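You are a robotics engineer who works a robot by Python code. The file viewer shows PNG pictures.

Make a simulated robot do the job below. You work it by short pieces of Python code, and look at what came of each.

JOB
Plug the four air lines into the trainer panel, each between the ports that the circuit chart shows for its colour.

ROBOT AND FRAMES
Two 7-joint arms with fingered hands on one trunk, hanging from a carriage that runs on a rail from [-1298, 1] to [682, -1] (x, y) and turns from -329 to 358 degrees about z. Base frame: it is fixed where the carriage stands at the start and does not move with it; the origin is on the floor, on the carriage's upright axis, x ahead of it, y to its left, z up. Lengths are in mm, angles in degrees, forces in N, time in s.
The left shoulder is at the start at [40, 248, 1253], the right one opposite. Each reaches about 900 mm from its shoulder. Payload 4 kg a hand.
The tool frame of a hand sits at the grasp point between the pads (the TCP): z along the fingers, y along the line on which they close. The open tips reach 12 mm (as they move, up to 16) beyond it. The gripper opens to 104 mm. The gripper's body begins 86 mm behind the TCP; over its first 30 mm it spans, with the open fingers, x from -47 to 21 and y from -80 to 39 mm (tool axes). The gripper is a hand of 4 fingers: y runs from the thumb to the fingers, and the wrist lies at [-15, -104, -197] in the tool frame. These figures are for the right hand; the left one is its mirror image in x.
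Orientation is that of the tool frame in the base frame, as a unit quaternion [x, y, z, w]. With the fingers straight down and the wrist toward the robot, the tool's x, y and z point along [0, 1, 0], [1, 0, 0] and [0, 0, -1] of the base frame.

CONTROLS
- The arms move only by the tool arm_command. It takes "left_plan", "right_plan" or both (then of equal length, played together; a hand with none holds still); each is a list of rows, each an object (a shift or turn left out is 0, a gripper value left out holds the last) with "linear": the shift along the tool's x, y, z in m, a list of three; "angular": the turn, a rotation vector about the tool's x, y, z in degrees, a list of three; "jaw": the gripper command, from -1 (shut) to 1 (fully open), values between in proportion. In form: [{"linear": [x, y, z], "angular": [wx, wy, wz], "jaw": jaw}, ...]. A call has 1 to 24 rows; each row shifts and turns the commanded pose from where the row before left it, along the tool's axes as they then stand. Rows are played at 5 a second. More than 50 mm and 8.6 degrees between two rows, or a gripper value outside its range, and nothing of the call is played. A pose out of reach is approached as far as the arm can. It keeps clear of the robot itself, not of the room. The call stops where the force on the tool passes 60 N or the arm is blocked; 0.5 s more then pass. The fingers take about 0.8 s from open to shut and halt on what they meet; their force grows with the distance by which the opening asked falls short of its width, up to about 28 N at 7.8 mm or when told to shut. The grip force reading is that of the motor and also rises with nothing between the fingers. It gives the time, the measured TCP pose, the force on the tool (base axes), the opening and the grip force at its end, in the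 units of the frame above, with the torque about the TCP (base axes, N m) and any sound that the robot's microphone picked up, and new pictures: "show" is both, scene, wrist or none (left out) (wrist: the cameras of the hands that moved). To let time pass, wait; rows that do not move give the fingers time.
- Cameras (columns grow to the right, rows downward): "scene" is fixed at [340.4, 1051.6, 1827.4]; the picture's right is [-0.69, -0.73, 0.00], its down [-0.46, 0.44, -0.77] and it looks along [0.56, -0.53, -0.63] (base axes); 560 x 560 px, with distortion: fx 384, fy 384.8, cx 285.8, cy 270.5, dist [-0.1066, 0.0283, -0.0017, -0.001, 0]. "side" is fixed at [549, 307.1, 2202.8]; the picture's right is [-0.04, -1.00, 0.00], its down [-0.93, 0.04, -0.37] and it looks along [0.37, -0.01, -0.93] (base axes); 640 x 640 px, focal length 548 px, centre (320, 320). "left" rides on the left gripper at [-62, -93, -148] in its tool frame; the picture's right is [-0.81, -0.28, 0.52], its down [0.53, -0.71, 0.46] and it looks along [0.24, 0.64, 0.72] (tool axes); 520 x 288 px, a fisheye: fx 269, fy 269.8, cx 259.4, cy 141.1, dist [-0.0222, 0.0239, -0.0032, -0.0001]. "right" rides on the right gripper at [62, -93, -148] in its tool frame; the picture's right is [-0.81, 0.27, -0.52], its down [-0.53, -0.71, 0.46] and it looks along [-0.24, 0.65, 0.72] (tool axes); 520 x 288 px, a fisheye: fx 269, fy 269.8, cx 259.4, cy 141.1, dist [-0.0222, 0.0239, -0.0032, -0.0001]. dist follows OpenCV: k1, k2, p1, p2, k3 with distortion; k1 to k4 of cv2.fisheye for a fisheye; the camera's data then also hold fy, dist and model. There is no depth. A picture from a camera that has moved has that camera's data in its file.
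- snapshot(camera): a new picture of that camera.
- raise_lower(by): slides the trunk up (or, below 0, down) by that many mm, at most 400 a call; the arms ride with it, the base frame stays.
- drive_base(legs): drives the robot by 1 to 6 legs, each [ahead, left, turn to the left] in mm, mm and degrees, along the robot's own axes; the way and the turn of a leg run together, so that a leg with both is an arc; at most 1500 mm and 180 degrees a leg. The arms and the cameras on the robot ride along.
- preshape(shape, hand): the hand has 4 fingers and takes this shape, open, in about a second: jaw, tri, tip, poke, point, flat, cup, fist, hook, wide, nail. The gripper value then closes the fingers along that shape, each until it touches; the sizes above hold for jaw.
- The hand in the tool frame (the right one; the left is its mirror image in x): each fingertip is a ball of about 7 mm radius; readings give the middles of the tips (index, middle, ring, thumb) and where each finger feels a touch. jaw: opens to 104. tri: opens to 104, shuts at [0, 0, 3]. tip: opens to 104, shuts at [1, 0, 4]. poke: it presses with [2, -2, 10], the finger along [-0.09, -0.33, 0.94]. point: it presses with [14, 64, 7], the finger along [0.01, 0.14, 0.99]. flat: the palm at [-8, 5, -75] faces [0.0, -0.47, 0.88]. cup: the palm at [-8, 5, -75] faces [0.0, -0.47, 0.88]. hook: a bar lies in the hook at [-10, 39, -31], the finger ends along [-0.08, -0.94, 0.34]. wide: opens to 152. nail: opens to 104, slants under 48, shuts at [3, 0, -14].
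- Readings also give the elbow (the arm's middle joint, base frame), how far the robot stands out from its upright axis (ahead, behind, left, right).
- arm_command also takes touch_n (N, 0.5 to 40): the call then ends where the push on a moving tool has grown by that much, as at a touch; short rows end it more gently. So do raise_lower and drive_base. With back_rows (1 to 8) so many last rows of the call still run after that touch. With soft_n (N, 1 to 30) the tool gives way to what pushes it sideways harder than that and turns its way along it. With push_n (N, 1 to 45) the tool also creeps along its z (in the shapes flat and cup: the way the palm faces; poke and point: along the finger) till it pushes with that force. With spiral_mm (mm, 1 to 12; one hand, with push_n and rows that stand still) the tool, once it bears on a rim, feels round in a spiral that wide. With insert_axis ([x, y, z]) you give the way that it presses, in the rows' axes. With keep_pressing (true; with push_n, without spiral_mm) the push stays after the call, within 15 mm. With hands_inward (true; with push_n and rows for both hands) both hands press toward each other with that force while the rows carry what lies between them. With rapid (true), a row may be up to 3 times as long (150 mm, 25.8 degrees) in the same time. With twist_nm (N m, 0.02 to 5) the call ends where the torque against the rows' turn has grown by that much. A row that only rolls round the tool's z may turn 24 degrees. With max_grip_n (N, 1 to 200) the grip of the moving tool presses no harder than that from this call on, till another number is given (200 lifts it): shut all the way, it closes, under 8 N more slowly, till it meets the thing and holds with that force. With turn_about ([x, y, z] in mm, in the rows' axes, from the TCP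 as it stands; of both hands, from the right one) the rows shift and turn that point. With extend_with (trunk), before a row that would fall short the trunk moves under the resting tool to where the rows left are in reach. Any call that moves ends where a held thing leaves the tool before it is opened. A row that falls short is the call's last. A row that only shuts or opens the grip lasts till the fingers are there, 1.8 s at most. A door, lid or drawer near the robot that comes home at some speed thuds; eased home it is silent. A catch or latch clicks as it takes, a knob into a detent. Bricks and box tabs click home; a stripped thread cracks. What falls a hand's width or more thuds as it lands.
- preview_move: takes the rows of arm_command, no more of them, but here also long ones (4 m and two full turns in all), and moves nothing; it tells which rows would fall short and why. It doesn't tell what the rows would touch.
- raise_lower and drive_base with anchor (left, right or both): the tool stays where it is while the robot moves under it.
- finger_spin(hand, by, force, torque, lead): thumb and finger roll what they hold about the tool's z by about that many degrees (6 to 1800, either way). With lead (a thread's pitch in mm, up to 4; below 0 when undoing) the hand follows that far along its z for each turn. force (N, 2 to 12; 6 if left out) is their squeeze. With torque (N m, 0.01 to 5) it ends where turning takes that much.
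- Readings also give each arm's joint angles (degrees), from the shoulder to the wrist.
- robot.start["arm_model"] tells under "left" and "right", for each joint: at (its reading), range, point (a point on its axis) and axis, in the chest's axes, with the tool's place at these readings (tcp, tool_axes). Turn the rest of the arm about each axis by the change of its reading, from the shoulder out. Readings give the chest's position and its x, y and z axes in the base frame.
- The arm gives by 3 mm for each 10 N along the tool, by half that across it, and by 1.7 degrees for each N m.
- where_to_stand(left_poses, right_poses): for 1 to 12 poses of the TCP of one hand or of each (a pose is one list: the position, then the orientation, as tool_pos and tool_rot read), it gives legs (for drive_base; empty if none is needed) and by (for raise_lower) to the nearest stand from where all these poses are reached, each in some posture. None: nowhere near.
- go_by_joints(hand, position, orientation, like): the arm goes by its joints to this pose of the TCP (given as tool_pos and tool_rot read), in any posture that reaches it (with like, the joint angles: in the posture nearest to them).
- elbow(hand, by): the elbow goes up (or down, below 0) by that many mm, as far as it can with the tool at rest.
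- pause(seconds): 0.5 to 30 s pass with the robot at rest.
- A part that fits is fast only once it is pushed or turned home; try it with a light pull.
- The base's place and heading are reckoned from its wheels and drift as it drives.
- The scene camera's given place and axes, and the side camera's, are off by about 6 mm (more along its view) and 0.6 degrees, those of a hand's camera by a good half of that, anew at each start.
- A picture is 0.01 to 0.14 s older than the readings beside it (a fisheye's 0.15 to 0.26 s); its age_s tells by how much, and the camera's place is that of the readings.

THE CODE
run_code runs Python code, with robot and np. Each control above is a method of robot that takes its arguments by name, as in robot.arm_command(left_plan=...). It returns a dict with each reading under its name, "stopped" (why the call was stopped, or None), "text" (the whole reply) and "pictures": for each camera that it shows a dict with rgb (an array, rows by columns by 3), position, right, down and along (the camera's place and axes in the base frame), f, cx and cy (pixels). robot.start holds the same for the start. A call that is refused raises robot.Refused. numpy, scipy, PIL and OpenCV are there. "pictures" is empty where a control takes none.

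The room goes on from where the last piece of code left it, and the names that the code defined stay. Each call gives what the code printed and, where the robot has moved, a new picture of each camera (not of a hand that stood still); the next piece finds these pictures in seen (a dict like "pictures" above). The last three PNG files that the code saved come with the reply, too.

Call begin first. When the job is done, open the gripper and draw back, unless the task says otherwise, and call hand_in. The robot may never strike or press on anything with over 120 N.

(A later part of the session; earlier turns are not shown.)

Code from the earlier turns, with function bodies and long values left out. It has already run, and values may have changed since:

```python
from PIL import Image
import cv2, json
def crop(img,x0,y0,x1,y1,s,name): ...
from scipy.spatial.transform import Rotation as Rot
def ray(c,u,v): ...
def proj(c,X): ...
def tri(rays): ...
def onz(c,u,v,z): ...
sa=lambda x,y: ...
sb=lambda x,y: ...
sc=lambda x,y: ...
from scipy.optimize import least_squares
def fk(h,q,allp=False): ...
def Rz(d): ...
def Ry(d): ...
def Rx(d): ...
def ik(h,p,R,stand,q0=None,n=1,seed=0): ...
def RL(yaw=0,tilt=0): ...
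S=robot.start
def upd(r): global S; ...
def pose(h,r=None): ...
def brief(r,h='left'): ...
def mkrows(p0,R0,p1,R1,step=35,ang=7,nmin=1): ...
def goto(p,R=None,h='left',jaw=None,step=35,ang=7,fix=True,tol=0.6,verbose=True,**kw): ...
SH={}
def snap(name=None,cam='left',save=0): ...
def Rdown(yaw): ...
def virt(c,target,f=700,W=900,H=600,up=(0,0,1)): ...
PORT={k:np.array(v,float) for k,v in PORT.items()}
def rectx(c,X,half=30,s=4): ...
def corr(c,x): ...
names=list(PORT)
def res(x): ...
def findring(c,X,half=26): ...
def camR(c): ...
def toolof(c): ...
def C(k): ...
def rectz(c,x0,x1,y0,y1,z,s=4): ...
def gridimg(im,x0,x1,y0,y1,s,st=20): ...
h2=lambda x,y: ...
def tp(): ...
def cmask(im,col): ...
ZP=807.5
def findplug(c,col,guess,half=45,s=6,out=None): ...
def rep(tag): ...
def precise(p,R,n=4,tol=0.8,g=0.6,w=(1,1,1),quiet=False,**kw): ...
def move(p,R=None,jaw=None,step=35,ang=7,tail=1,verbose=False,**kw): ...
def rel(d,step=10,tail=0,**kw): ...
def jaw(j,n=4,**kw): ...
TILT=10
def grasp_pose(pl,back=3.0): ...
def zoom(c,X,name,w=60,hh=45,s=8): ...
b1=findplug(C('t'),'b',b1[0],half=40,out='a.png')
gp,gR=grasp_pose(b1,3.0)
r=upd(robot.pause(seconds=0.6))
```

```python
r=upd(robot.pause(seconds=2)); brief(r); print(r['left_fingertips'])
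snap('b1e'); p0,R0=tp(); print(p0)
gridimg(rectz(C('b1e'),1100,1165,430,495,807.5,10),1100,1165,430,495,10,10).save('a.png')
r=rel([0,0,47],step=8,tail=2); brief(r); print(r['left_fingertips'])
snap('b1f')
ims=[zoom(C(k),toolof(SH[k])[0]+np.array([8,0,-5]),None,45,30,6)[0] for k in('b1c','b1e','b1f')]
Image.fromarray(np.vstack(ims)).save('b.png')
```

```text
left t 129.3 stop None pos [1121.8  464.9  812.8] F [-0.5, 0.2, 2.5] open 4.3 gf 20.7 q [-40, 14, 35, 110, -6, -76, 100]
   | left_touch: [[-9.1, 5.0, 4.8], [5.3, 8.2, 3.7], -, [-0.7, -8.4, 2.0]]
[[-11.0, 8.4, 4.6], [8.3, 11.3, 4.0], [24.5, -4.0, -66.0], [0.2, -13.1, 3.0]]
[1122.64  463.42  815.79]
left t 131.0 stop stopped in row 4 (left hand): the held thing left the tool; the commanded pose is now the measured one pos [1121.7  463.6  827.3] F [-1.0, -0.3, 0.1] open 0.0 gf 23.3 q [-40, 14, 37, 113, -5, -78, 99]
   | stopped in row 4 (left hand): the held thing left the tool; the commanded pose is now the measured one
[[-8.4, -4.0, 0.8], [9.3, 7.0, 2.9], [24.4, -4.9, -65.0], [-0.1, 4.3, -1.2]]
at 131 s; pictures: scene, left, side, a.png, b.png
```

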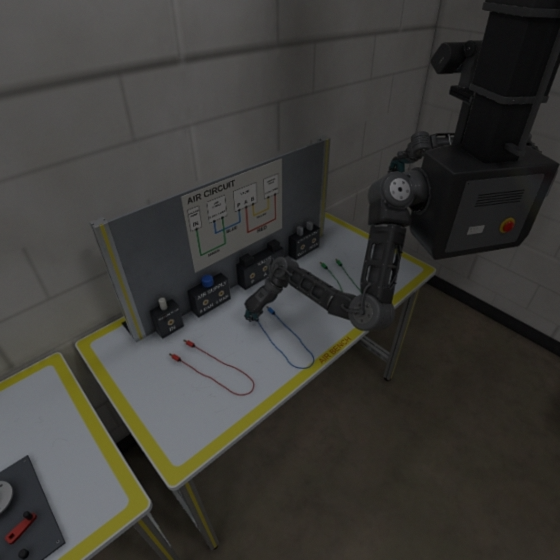

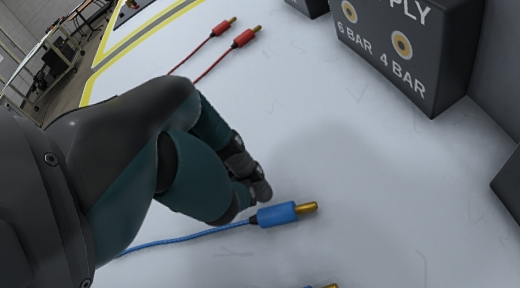

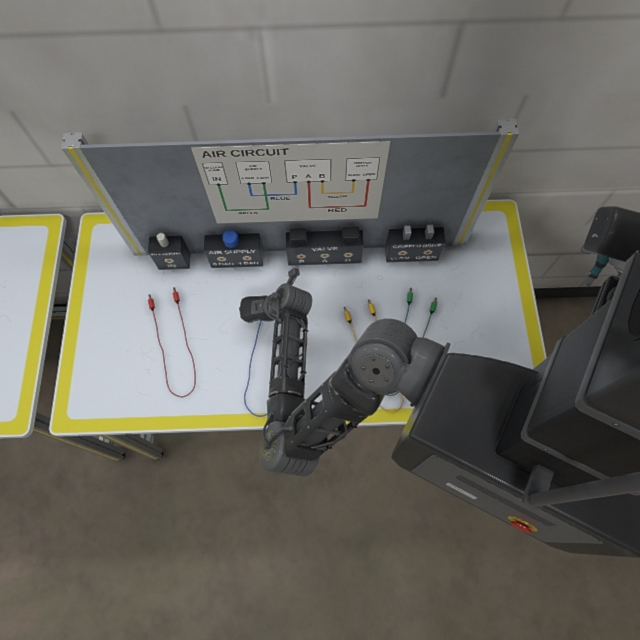

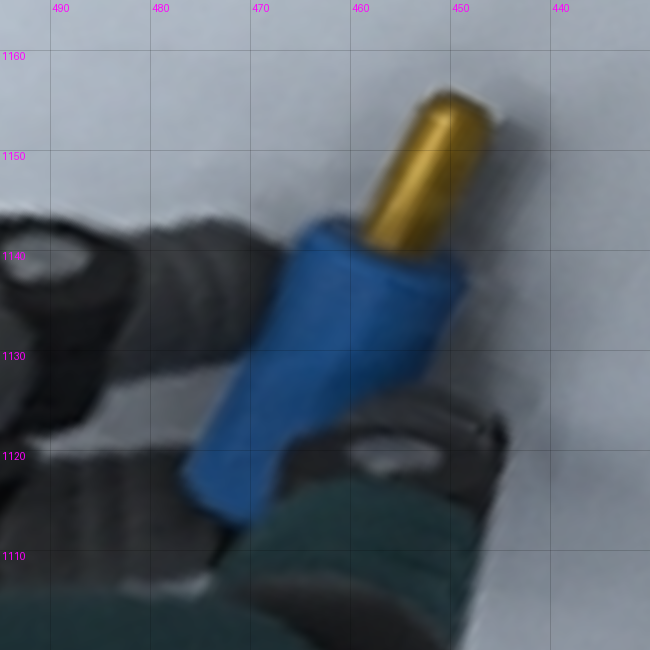

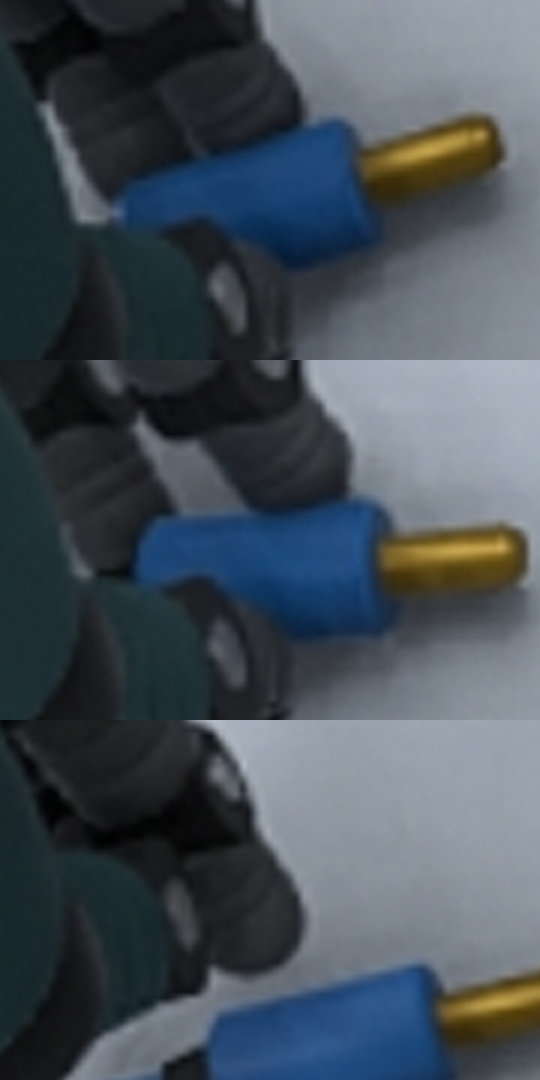

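```python
move([1105,455,880],RL(-10,15))
r=upd(robot.preshape(shape='nail',hand='left')); jaw(-0.48)
move([1100,450,850],RL(-15,15)); snap('t'); b1=findplug(C('t'),'b',(1135,455),half=40,out='a.png')
GN=np.array([-2.4,0,-14.5])
def nail_pose(pl,tilt,back=0,z=ZP):
    c,yaw=pl; R=RL(yaw,tilt); g=c-back*Rz(yaw)[:,0]; g[2]=z
    return g-R@GN,R
gp,gR=nail_pose(b1,15,0,z=818)
move(gp+[0,0,15],gR); move(gp,gR,step=6); precise(gp,gR)
r=rel([0,0,-16],step=2,touch_n=3); brief(r); p0,R0=tp(); print(p0,p0+R0@GN,r['left_fingertips'])
snap('n0'); zoom(C('n0'),p0+R0@GN,'b.png')
```

```text
jaw None 27.9 0.1 [[-2.1, 21.0, -13.9], [9.1, -4.3, -46.5], [25.3, -7.4, -55.3], [-1.8, -20.8, -15.1]] F [-0.03, 0.19, 0.02]
plug b [1125.45  452.66] yaw -16.7 tip at 30.3 area 491
   precise: at [1126.88  452.73  803.96] err [0.05 0.48 0.59] 0.28 its 1
left t 141.1 stop stopped in row 7 (left hand): the force on the tool changed by as much as was asked; the commanded pose now lies on the row's line, as far along as the tool got pos [1126.1  453.   794. ] F [-1.3, 0.0, 1.1] open 27.1 gf 0.0 q [-44, 13, 34, 109, -6, -59, 96]
   | left_touch: [[2.4, 16.0, -7.1], -, -, [2.4, -24.0, -6.9]]
   | stopped in row 7 (left hand): the force on the tool changed by as much as was asked; the commanded pose now lies on the row's line, as far along as the tool got
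[1127.93  453.49  794.87] [1126.57  453.93  809.5 ] [[-2.1, 21.0, -13.9], [9.1, -4.3, -46.5], [25.3, -7.4, -55.3], [-2.5, -22.0, -15.1]]
at 141 s; pictures: scene, left, side, a.png, b.png
```

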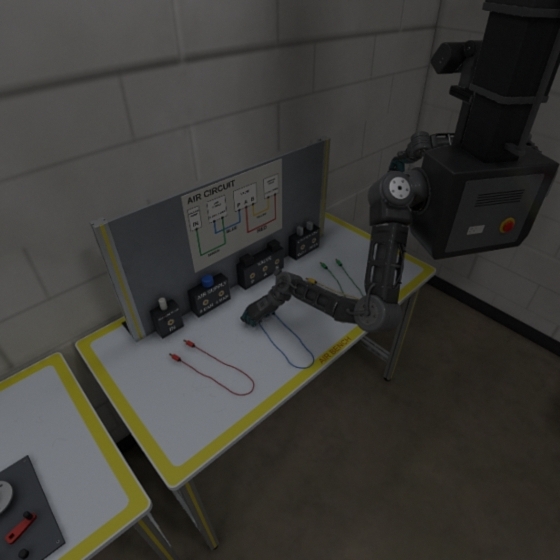

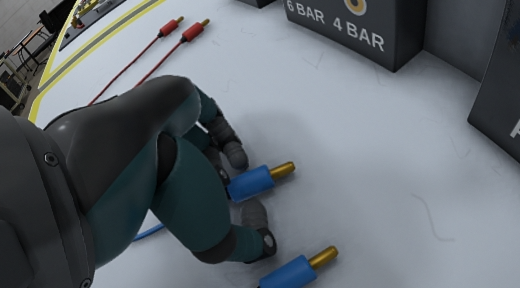

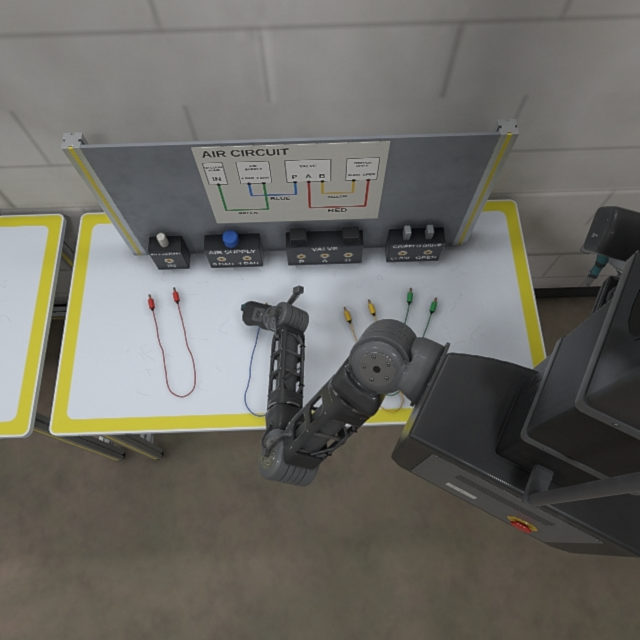

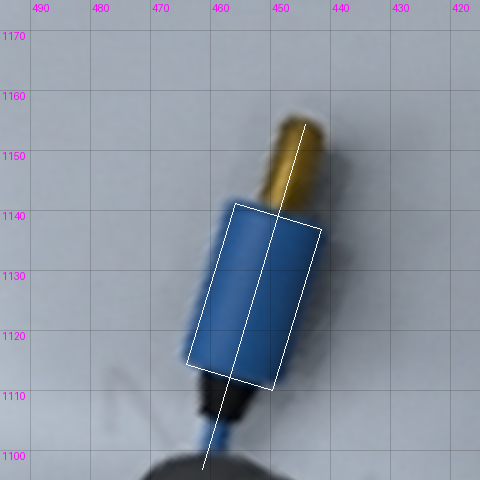

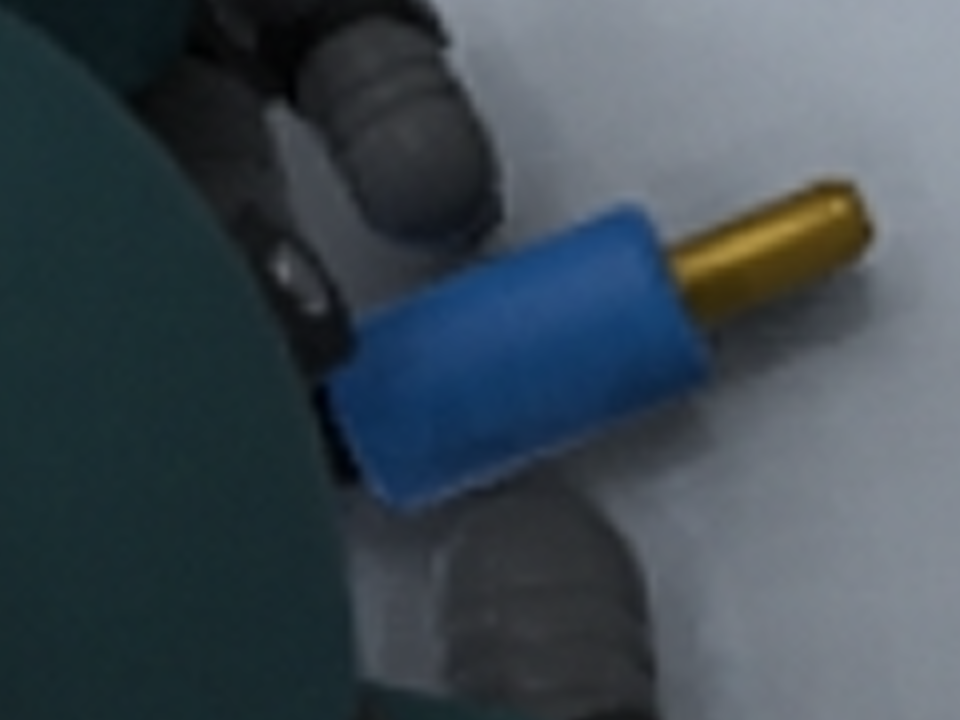

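```python
def fing(r): print('   open',r['left_opening'],'gf',r['left_grasp_force'],'tips',r['left_fingertips'][0],r['left_fingertips'][3],'touch',r.get('left_touch'),'F',r.get('left_mean force',r['left_force']),r['stopped'])
ims=[]
def shot(): 
    c=snap('z'); ims.append(zoom(C('z'),toolof(c)[0]+toolof(c)[1]@(GN+[-8,0,2]),None,45,30,5)[0]); return c
def sheet(name='b.png',nc=2):
    l=list(ims)
    while len(l)%nc: l.append(l[0]*0)
    Image.fromarray(np.vstack([np.hstack(l[i:i+nc]) for i in range(0,len(l),nc)])).save(name)
r=upd(robot.arm_command(left_plan=[{'jaw':-1},{},{}],max_grip_n=7,push_n=3)); brief(r); fing(r); shot(); print(tp()[0])
r=upd(robot.pause(seconds=1.5)); fing(r); shot()
r=rel([0,0,16],step=4,tail=2); fing(r); shot()
r=upd(robot.pause(seconds=3)); fing(r); shot()
sheet()
```

```text
left t 143.2 stop None pos [1127.3  453.3  793.4] F [-1.3, -0.3, 3.9] open 9.2 gf 7.2 q [-44, 12, 34, 109, -6, -59, 96]
   | left_touch: [[-2.2, 8.2, -11.2], -, -, [-2.7, -8.3, -15.2]]
   open 9.2 gf 7.2 tips [-2.5, 10.5, -13.5] [-2.8, -13.6, -15.3] touch [[-2.2, 8.2, -11.2], None, None, [-2.7, -8.3, -15.2]] F [-0.7, -0.61, 3.32] None
[1127.4   452.67  792.65]
   open 9.2 gf 6.6 tips [-2.5, 10.5, -13.5] [-2.8, -13.6, -15.3] touch [[-2.1, 8.4, -11.8], None, None, [-3.7, -9.0, -14.8]] F [-0.84, -0.66, 3.41] None
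   open 10.3 gf 2.8 tips [-4.1, 11.0, -13.0] [-3.1, -14.9, -15.8] touch [[-4.4, 5.9, -13.8], None, None, [-2.4, -9.0, -15.1]] F [0.17, -0.23, -0.23] None
   open 10.3 gf 3.2 tips [-4.1, 11.0, -13.0] [-3.1, -14.9, -15.8] touch [[-3.4, 5.2, -13.9], None, None, [-2.9, -8.6, -16.0]] F [0.02, -0.02, -0.13] None
at 149 s; pictures: scene, left, side, b.png
```

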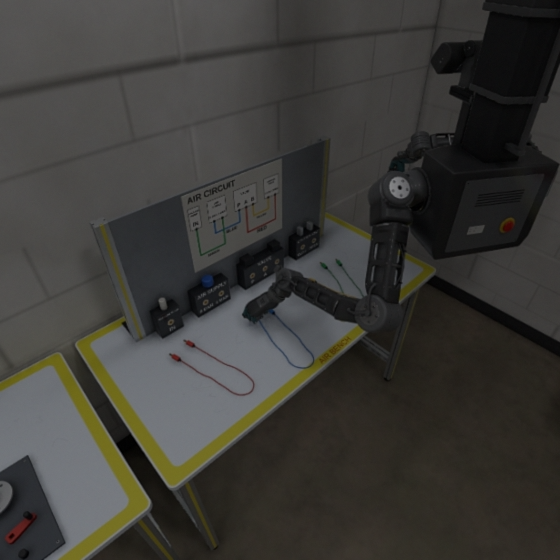

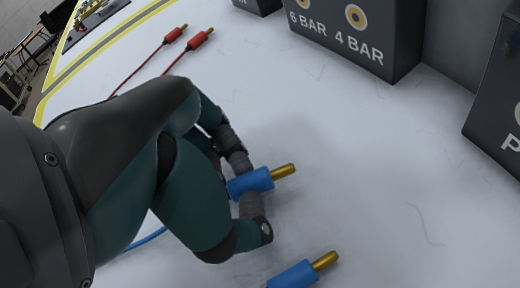

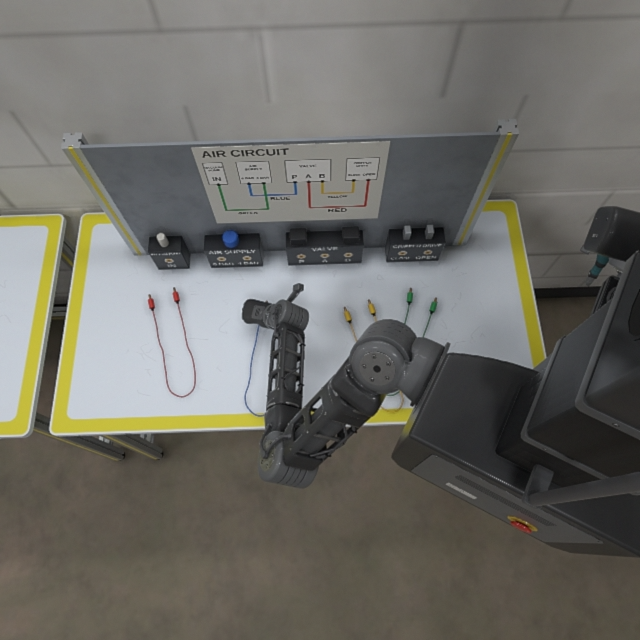

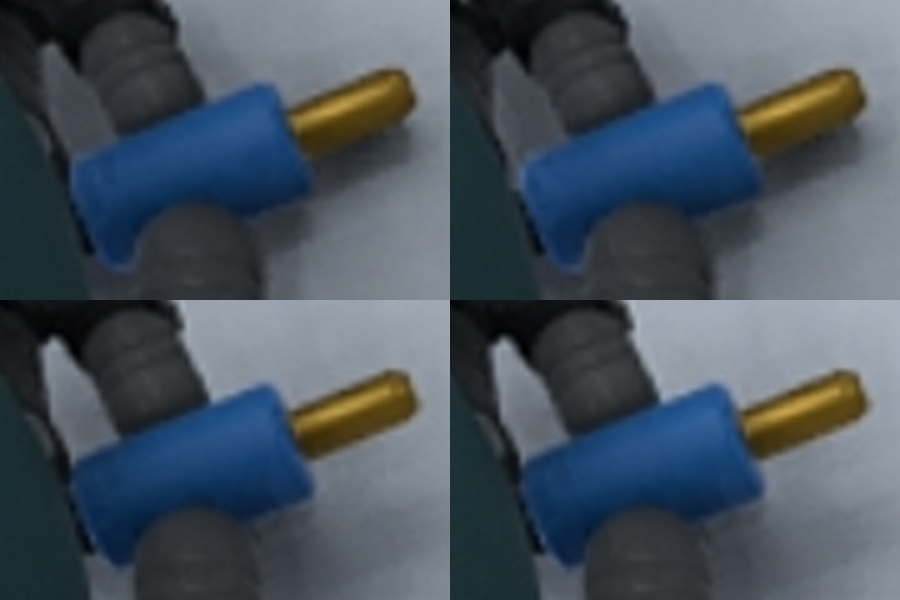

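```python
ims=[]
for g in (12,18):
    r=upd(robot.arm_command(left_plan=[{'jaw':-1},{},{},{}],max_grip_n=g)); fing(r); shot()
    r=upd(robot.pause(seconds=3)); fing(r); shot()
sheet()
```

```text
open 9.2 gf 5.5 tips [-3.4, 10.3, -14.0] [-4.2, -13.5, -14.9] touch [[-4.2, 5.5, -13.8], None, None, [-4.6, -9.1, -15.4]] F [-0.12, 0.19, -0.43] None
   open 9.2 gf 5.2 tips [-3.7, 11.1, -12.9] [-2.3, -14.0, -15.0] touch [[-2.8, 5.5, -13.8], None, None, [-2.3, -9.1, -15.1]] F [-0.08, 0.0, -0.07] None
   open 9.3 gf 8.5 tips [-2.3, 11.1, -14.4] [-2.3, -14.0, -15.0] touch [[-2.9, 6.4, -14.4], None, None, [-3.3, -9.4, -15.1]] F [0.11, -0.05, -0.08] None
   open 9.3 gf 8.2 tips [-2.3, 11.1, -14.4] [-2.3, -14.0, -15.0] touch [[-3.8, 6.4, -14.1], None, None, [-3.3, -9.3, -14.9]] F [-0.05, 0.25, -0.1] None
at 157 s; pictures: scene, side, b.png
```

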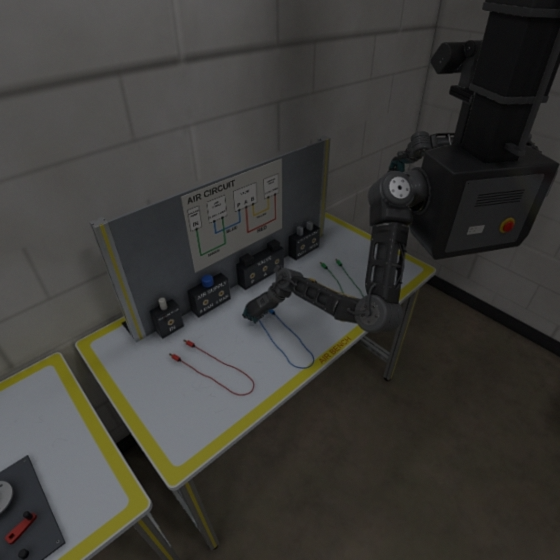

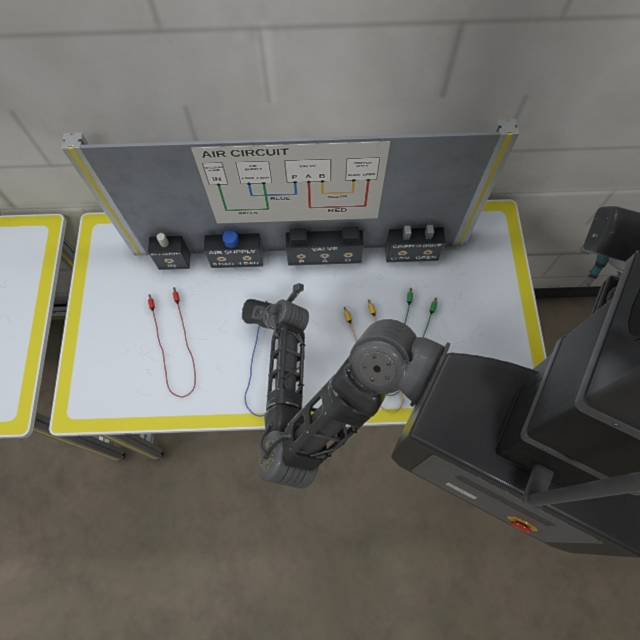

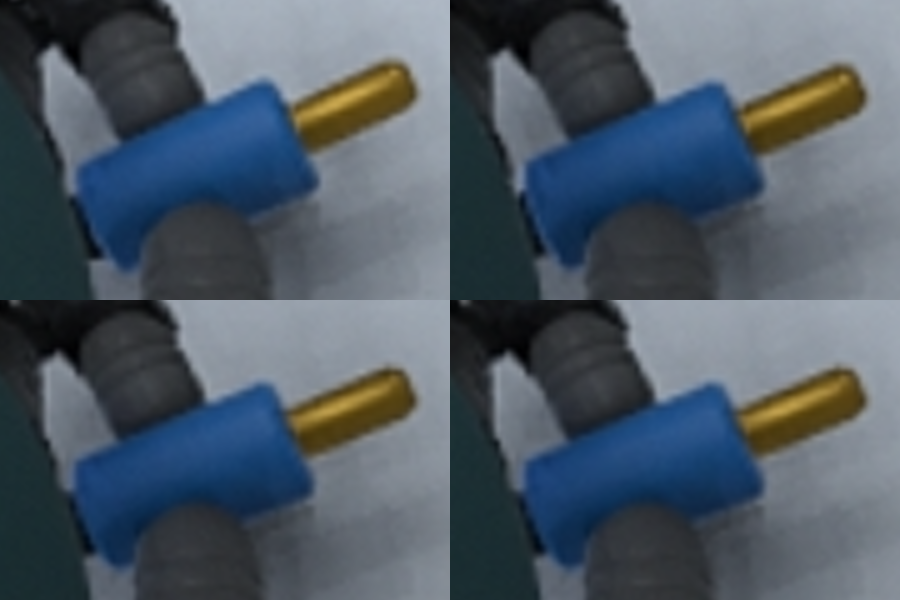

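```python
from scipy.ndimage import map_coordinates, gaussian_filter1d
RB,RP,LT=7.3,3.3,30.2
def dirv(yaw,pitch): return Rz(yaw)@Ry(-pitch)@np.array([1.,0,0])
def silpts(o,cen,d,items):
    out=[];nn=[]
    for kind,u,sg in items:
        A=cen+u*d; v=A-o; v/=np.linalg.norm(v); n=np.cross(d,v); n/=np.linalg.norm(n)
        if kind=='b': out.append(A+sg*RB*n); nn.append(sg*n)
        elif kind=='p': out.append(A+sg*RP*n); nn.append(sg*n)
        elif kind=='t': out.append(A+sg*n); nn.append(np.cross(v,n)*np.sign(np.cross(v,n)@d))
    return np.array(out),np.array(nn)
def edges(c,cen,d,items,w):
    X,N=silpts(c['position'],cen,d,items); uv=proj(c,X); nv=proj(c,X+N)-uv; nv/=np.linalg.norm(nv,axis=1)[:,None]
    t=np.arange(-w-1,w+1.01,0.125); f=c['rgb'].astype(float); out=[]
    for p,n in zip(uv,nv):
        pts=p+t[:,None]*n
        pr=np.stack([map_coordinates(f[...,k],[pts[:,1],pts[:,0]],order=1,mode='nearest') for k in range(3)],1)
        g=np.linalg.norm(gaussian_filter1d(pr,5,axis=0,order=1),axis=1)[8:-8]
        out.append(p+t[8:-8][np.argmax(g)]*n)
    return np.array(out),nv
def fitplug(c,cen0,yaw0,pitch0,prior,thumb=True,body=True,ws=(3.5,2,1.5),out=None,umax=28):
    x=np.r_[cen0,yaw0,pitch0]
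    o=c['position']; d=dirv(yaw0,pitch0); n=np.cross(d,cen0-o); far=1 if n[2]>0 else -1
    items=[('p',u,sg) for u in np.arange(18,umax,1.5) for sg in(-1,1)]
    if umax>=28: items+=[('t',LT,sg) for sg in(-1,0,1)]
    if body: items+=[('b',u,far) for u in np.arange(-11,12.1,2)]+[('b',u,-far) for u in ([9,10.5,12] if thumb else np.arange(-11,12.1,2))]
    for w in ws:
        E,nv=edges(c,x[:3],dirv(*x[3:]),items,w)
        f=lambda x:np.r_[((proj(c,silpts(o,x[:3],dirv(*x[3:]),items)[0])-E)*nv).sum(1)/0.4,prior(x)]
        s=least_squares(f,x,loss='soft_l1'); x=s.x
    rms=np.sqrt(np.mean(s.fun[:len(items)]**2))*0.4
    im,M=zoom(c,x[:3]+8*dirv(*x[3:]),None,48,32,8)
    uv=proj(c,silpts(o,x[:3],dirv(*x[3:]),items)[0])
    for p in uv: cv2.circle(im,tuple(np.round(M@np.r_[p,1]).astype(int).tolist()),2,(255,255,255),-1)
    for p in E: cv2.circle(im,tuple(np.round(M@np.r_[p,1]).astype(int).tolist()),1,(255,0,255),-1)
    if out: Image.fromarray(im).save(out)
    return x,rms,im
# check on plugs lying on the bench (free height and pitch)
for k,g,yw in [('b0',[1118.8,459.6,807.5],-6.6),('b0',[1111.2,390.1,807.5],-6.4),('b1b',[1118.5,460,807.5],-7),('n0',[1125.4,452.7,807.5],-16.7)]:
    x,rms,im=fitplug(C(k),np.array(g),yw,0,lambda x:np.array([(x[2]-807.5)/20,x[4]/0.3]),thumb=False,out='a.png'); print(k,x,rms)
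def tipcentre(c,col='brass'):
    pass
def inhand(name='h',yawrel=0,ysig=2.0,out='b.png',init=None,verbose=True):
    c0=snap(name); c=C(name); p0,R0=toolof(c0)
    tc=S.get('left_touch'); ft=S['left_fingertips']
    ym=(ft[0][1]+ft[3][1])/2*0.5-1.5*0.5
    ty=np.degrees(np.arctan2(R0[1,1],R0[0,1]))-90
    cen=p0+R0@np.array([-3,ym,-14.3])
    # coarse start from the brass pin
    best=None
    tl=np.degrees(np.arcsin(-R0[2,0]))
    def prior(x):
        q=R0.T@(x[:3]-p0); d=R0.T@dirv(*x[3:])
        return np.array([(q[1]-ym)/0.3,(np.degrees(np.arcsin(d[1]))-yawrel)/ysig*3,(q[2]+14.3)/3])
    for dp in ((0,-6,6,-12,12) if init is None else (init,)):
        for du in (0,-2.5,2.5):
            x,rms,im=fitplug(c,cen+du*dirv(ty,0),ty+yawrel,tl-GT+dp,prior)
            if best is None or rms<best[1]: best=(x,rms,im)
        if best[1]<0.35: break
    x,rms,im=best
    if out: Image.fromarray(im).save(out)
    q=R0.T@(x[:3]-p0); d=R0.T@dirv(*x[3:])
    if verbose: print('   in hand: centre',q,'dir',d,'world yaw/pitch',x[3:],'tool yaw/tilt',round(ty,1),round(tl,1),'rms',round(rms,2))
    return q,d
GT=15
q,d=inhand()
```

```text
b0 [1117.44  449.86  824.6    -5.97    0.  ] 0.23738223103178996
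b0 [1110.5   385.62  824.58   -6.04   -0.  ] 0.2428073782559074
b1b [1118.99  455.56  815.1    -6.56    0.01] 0.11195614800175889
n0 [1126.42  446.26  819.95  -15.72   -0.03] 0.5718260840337862
   in hand: centre [ -4.88  -1.77 -15.44] dir [-0.96 -0.01  0.27] world yaw/pitch [-16.78  -0.84] tool yaw/tilt -16.5 14.9 rms 0.35
at 157 s; pictures: a.png, b.png
```

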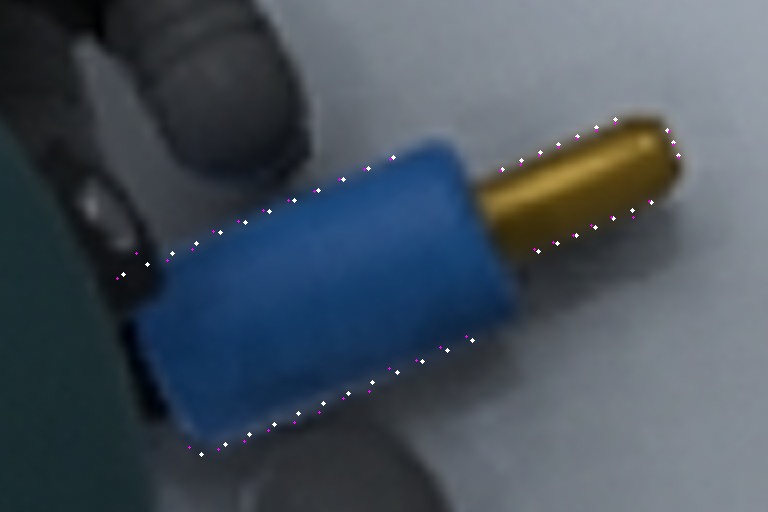

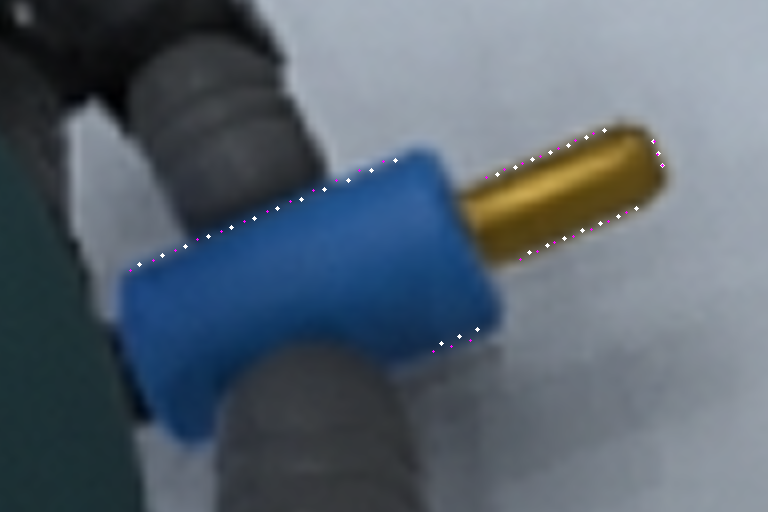

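```python
def multi(keys,x0):
    global RB,RP,LT
    x=np.r_[x0,7.6,3.4,30.2,0]
    items=[('p',u,sg) for u in np.arange(20,27,1.5) for sg in(-1,1)]+[('b',u,sg) for u in np.arange(-10,10.1,2) for sg in(-1,1)]
    for w in (2.5,1.5,1.5):
        RB,RP,LT=x[5:8]; it=items+[('t',LT,0)]
        Es=[edges(C(k),x[:3],dirv(*x[3:5]),it,w) for k in keys]
        def f(x):
            global RB,RP
            RB,RP=x[5:7]; it=items+[('t',x[7],0)]
            return np.r_[np.concatenate([((proj(C(k),silpts(C(k)['position'],x[:3],dirv(*x[3:5]),it)[0])-E)*nv).sum(1)+x[8] for k,(E,nv) in zip(keys,Es)])/0.3,(x[7]-30)/0.2,x[8]/0.5]
        s=least_squares(f,x,loss='cauchy'); x=s.x
    print(x,np.median(abs(s.fun))*0.3); return x
multi(['v11','w1','w2','w3'],[1158.5,48.3,807.5,-11.8,0])
multi(['v11','w1','w2','w3'],[1127,-13.3,807.5,-22,0])
multi(['v1','v2','b0','b1b'],[1184,696.8,807.5,15,0])
multi(['b0','w2','n0'],[1111.2,390.1,807.5,-6.4,0])
```

```text
[1138.74   51.85  809.02  -12.13    4.81    7.16    5.4    47.92    0.35] 0.35147006539344966
[1116.23  -10.72  802.21  -19.35   -0.47    7.52    4.02   44.15    0.32] 0.28610584361182106
[1184.19  696.62  807.63   15.5     0.2     8.02    3.55   30.01   -0.17] 0.08794494160036394
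[1110.88  390.35  806.34   -6.08    0.3     8.01    3.53   30.01   -0.05] 0.12086673944428168
at 157 s; pictures: none, as the robot has not moved
```

```python
RB,RP,LT=8.0,3.5,30.0; ZP=807.8
for n,y in zip(names,[709.7,564.8,494.8,344.5,279.6,214.7,64.7,-5.2]): PORT[n]=np.array([1272.0,y,855.4])
q,d=inhand(out=None)
def align(d,tilt=15,roll=0):
    R=Rx(roll)@RL(0,tilt); a=R@d; ax=np.cross(a,[1,0,0]); s_=np.linalg.norm(ax)
    return Rot.from_rotvec(ax/max(s_,1e-9)*np.arcsin(s_)).as_matrix()@R
def portpose(n,q,d,gap,roll=0):
    R=align(d,GT,roll); cen=PORT[n]-np.array([gap+LT,0,0]); return cen-R@q,R
def tipnow(q,d):
    p0,R0=tp(); return p0+R0@(q+LT*d),R0@d
p,R=portpose('6',q,d,15)
p0,R0=tp(); move(p0+[0,0,50],step=12)
r=move(p+[-35,0,5],R,step=20,ang=4); fing(r)
r=move(p,R,step=10); precise(p,R); fing(S)
q,d=inhand(); print(tipnow(q,d),PORT['6']); brief(S)
```

```text
in hand: centre [ -4.79  -1.29 -13.9 ] dir [-0.97  0.    0.26] world yaw/pitch [-16.3   0.1] tool yaw/tilt -16.5 14.9 rms 0.25
   open 9.3 gf 8.4 tips [-2.3, 11.1, -14.4] [-2.3, -14.0, -15.0] touch [[-3.3, 6.2, -14.3], None, None, [-3.1, -7.6, -14.7]] F [-0.1, -0.1, -0.9] None
   precise: at [1225.29  565.46  840.36] err [-0.64 -0.64 -0.38] 0.17 its 4
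   open 9.3 gf 7.4 tips [-2.3, 11.1, -14.4] [-2.3, -14.0, -15.0] touch [[-3.1, 5.7, -14.0], None, None, [-2.9, -7.9, -15.1]] F [-0.3, -0.7, 0.8] None
   in hand: centre [ -4.8   -1.3  -14.42] dir [-0.97  0.    0.25] world yaw/pitch [-0.02  0.22] tool yaw/tilt -0.2 14.9 rms 0.26
(array([1256.22,  564.11,  855.64]), array([ 1., -0.,  0.])) [1272.   564.8  855.4]
left t 164.9 stop None pos [1224.9  564.9  840.9] F [-0.3, -0.7, 0.8] open 9.3 gf 7.4 q [-29, 28, 42, 90, 2, -71, 96]
   | left_touch: [[-3.1, 5.7, -14.0], -, -, [-2.9, -7.9, -15.1]]
at 165 s; pictures: scene, left, side, b.png
```

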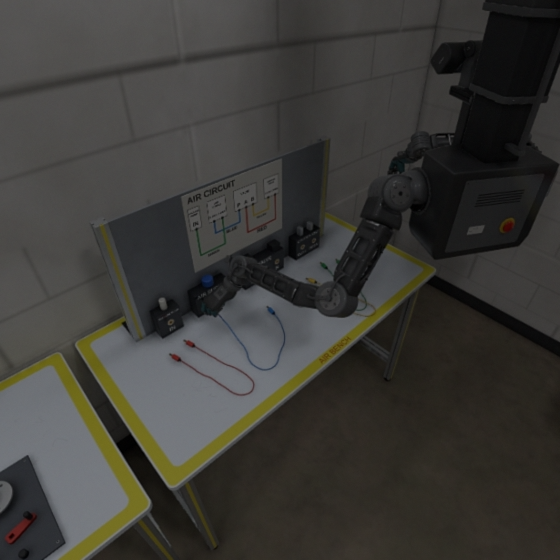

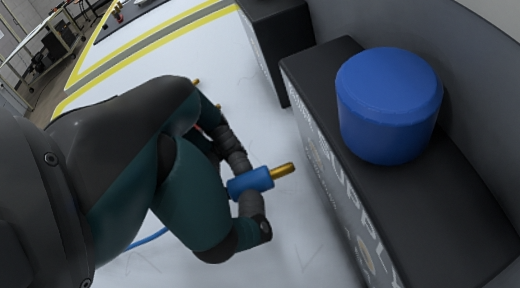

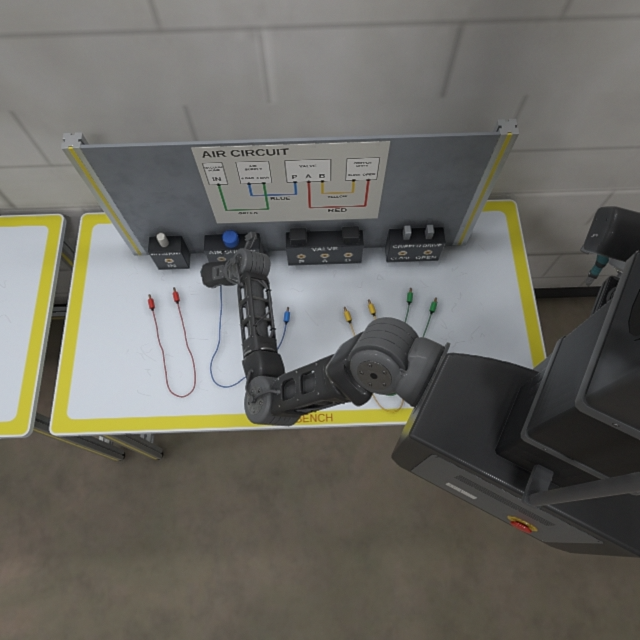

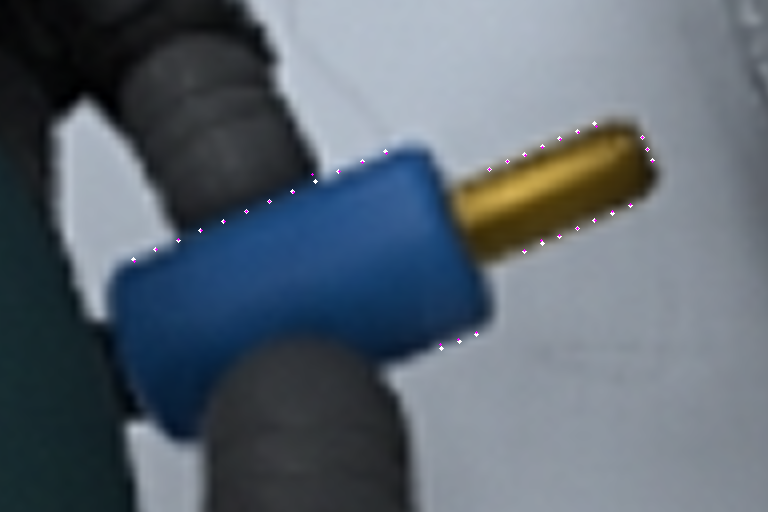

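```python
p,R=portpose('6',q,d,4)
move(p,R,step=4); precise(p,R,w=(0.3,1,1),tol=0.7); print(tipnow(q,d))
r=rel([21,0,0],step=1.5,touch_n=4); brief(r); fing(r); print(tipnow(q,d))
ims=[]; shot(); sheet(nc=1)
```

```text
precise: at [1236.48  565.82  840.73] err [-0.53 -0.28  0.49] 0.19 its 2
(array([1267.48,  564.6 ,  855.86]), array([ 1.,  0., -0.]))
left t 170.1 stop stopped in row 9 (left hand): the force on the tool changed by as much as was asked; the commanded pose now lies on the row's line, as far along as the tool got pos [1244.   567.8  838.6] F [-3.7, 4.3, -0.6] open 8.9 gf 16.2 q [-25, 31, 41, 86, 2, -71, 96]
   | left_touch: [[-8.4, 5.7, -14.0], -, -, [-4.2, -8.8, -16.9]]
   | stopped in row 9 (left hand): the force on the tool changed by as much as was asked; the commanded pose now lies on the row's line, as far along as the tool got
   open 8.9 gf 16.2 tips [-7.9, 10.2, -14.2] [-2.7, -13.1, -16.0] touch [[-8.4, 5.7, -14.0], None, None, [-4.2, -8.8, -16.9]] F [-3.7, 4.3, -0.6] stopped in row 9 (left hand): the force on the tool changed by as much as was asked; the commanded pose now lies on the row's line, as far along as the tool got
(array([1276.8 ,  566.86,  854.32]), array([ 1.,  0., -0.]))
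at 170 s; pictures: scene, left, side, b.png
```

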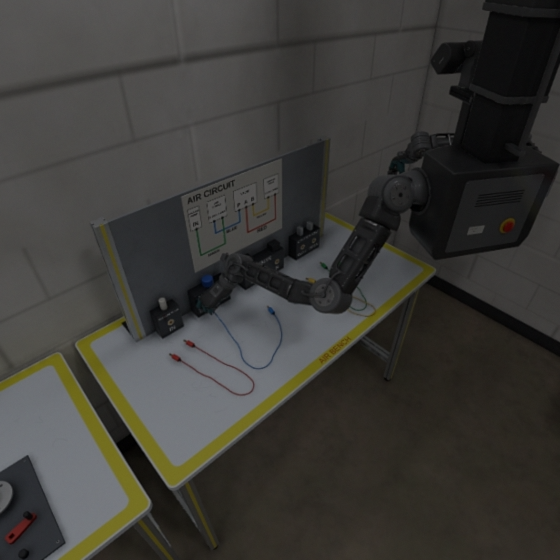

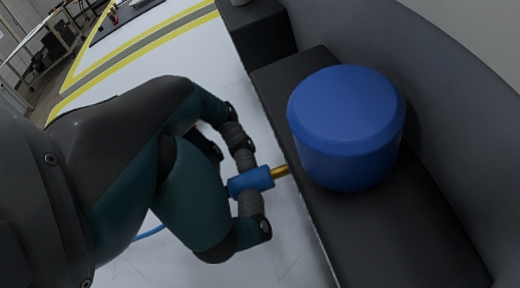

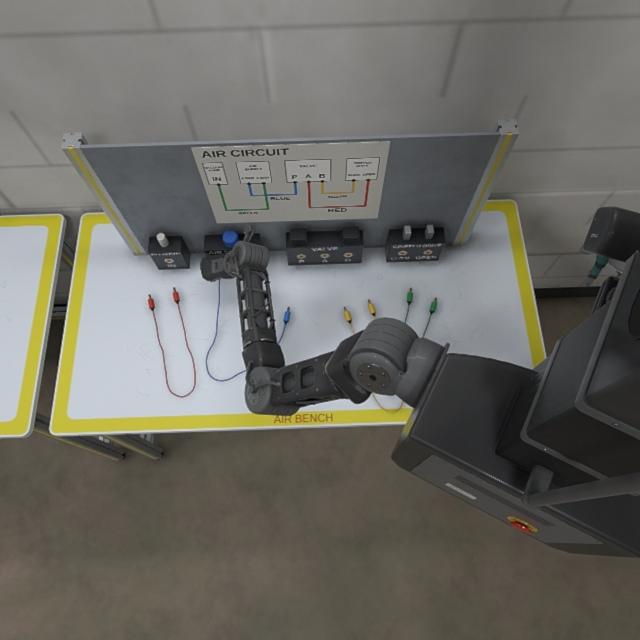

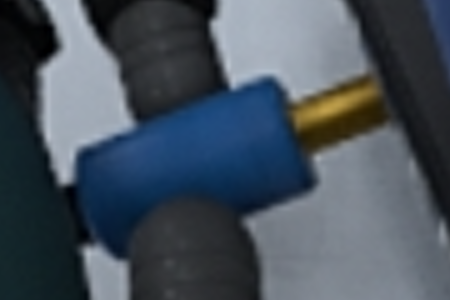

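```python
r=upd(robot.pause(seconds=1)); fing(r); print(r['left_wrist_torque'],r['left_fingertips'],tipnow(q,d))
c=snap('i1'); p0,R0=toolof(c)
a=zoom(C('h'),toolof(SH['h'])[0]+toolof(SH['h'])[1]@q,None,70,60,5)[0]; b,M=zoom(C('i1'),p0+R0@q,None,70,60,5)
for X in [PORT['6'],PORT['6']+[0,4,0],PORT['6']+[0,-4,0]]:
    cv2.circle(b,tuple(np.round(M@np.r_[proj(C('i1'),X),1]).astype(int).tolist()),2,(255,0,255),-1)
Image.fromarray(np.hstack([a,b])).save('a.png')
c=robot.snapshot(camera='scene')['pictures']['scene']; crop(np.clip(c['rgb']*2.0,0,255),170,240,270,340,8,'b.png')
```

```text
open 8.6 gf 17.7 tips [-2.6, 10.4, -13.4] [-2.7, -13.1, -16.0] touch [[-2.2, 6.9, -13.5], None, None, [-2.9, -8.5, -16.3]] F [-3.22, 1.98, -0.64] None
[0.02, -0.04, 0.0] [[-2.6, 10.4, -13.4], [8.0, -2.1, -58.4], [25.5, -4.4, -65.7], [-2.7, -13.1, -16.0]] (array([1277.53,  564.67,  854.93]), array([ 1., -0., -0.]))
at 171 s; pictures: scene, side, a.png, b.png
```

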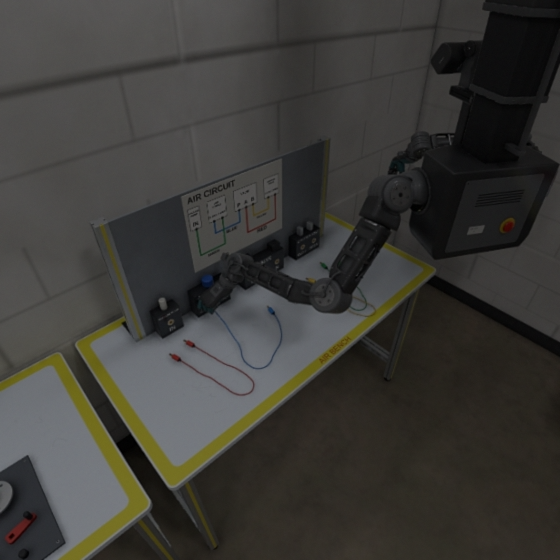

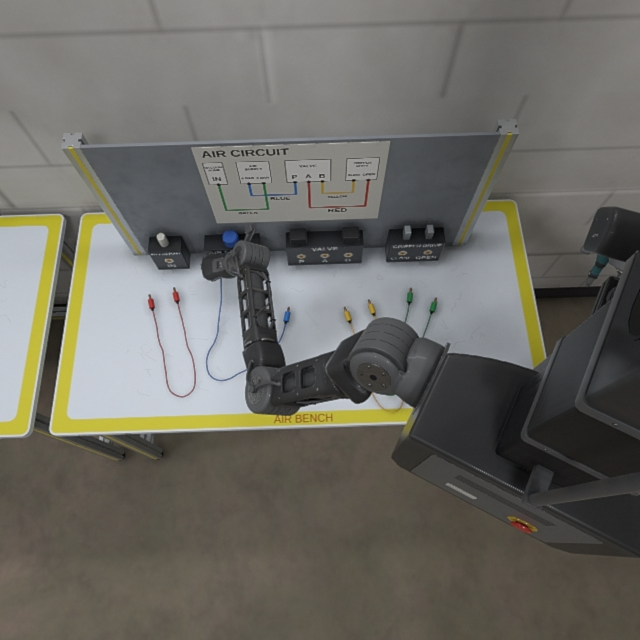

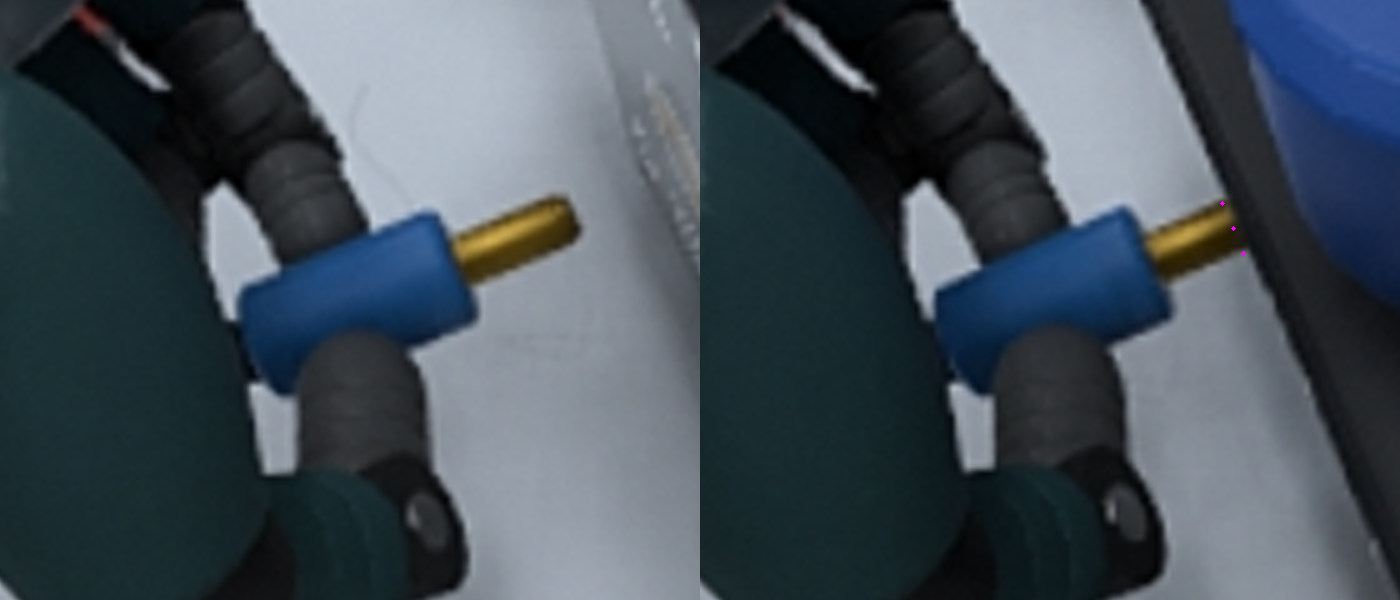

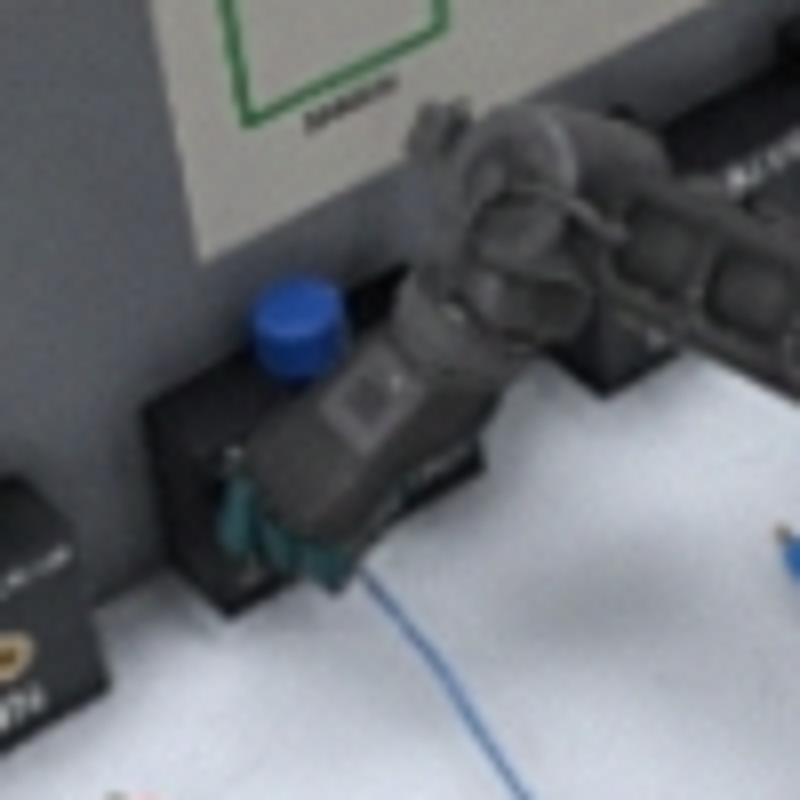

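```python
ims=[]
for i in range(6):
    r=rel([2.5,0,0],step=0.85,tail=2,touch_n=9); fing(r); t,_=tipnow(q,d); print(t,[l for l in r['text'].split('\n') if 'sound' in l or 'click' in l or 'hear' in l]); shot()
    F=r.get('left_mean force',r['left_force'])
    if r['stopped'] or F[0]<-12: break
sheet(nc=2); brief(r)
```

```text
open 8.7 gf 18.1 tips [-2.6, 10.4, -13.4] [-2.7, -13.1, -16.0] touch [[-3.1, 7.1, -14.0], None, None, [-3.5, -7.4, -15.3]] F [-4.63, -0.33, 0.12] None
[1277.47  563.91  853.12] []
   open 8.6 gf 18.0 tips [-2.6, 10.4, -13.4] [-2.7, -13.1, -16.0] touch [[-3.2, 6.3, -13.9], None, None, [-2.9, -8.0, -15.5]] F [-7.49, -0.8, 1.02] None
[1278.08  565.2   853.47] []
   open 8.7 gf 18.0 tips [-2.6, 10.4, -13.4] [-1.8, -12.1, -15.6] touch [[-3.2, 6.6, -13.7], None, None, [-2.4, -8.1, -15.6]] F [-10.53, -0.63, 1.66] None
[1279.24  565.18  853.53] []
   open 8.7 gf 17.6 tips [-2.6, 10.4, -13.4] [-1.8, -12.1, -15.6] touch [[-3.2, 6.2, -13.6], None, None, [-2.2, -7.6, -15.5]] F [-11.15, -1.2, 2.18] None
[1280.76  566.51  853.25] []
   open 9.1 gf 18.7 tips [-2.6, 10.4, -13.4] [-1.8, -12.1, -15.6] touch [[-2.5, 6.4, -13.8], None, None, [-1.5, -8.0, -16.2]] F [-15.11, -2.79, 3.79] None
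[1281.22  565.41  852.86] []
left t 177.2 stop None pos [1249.6  566.7  836.9] F [-14.7, -1.7, 2.0] open 9.1 gf 18.7 q [-24, 32, 40, 84, 2, -71, 96]
   | left_touch: [[-2.5, 6.4, -13.8], -, -, [-1.5, -8.0, -16.2]]
at 177 s; pictures: scene, left, side, b.png
```

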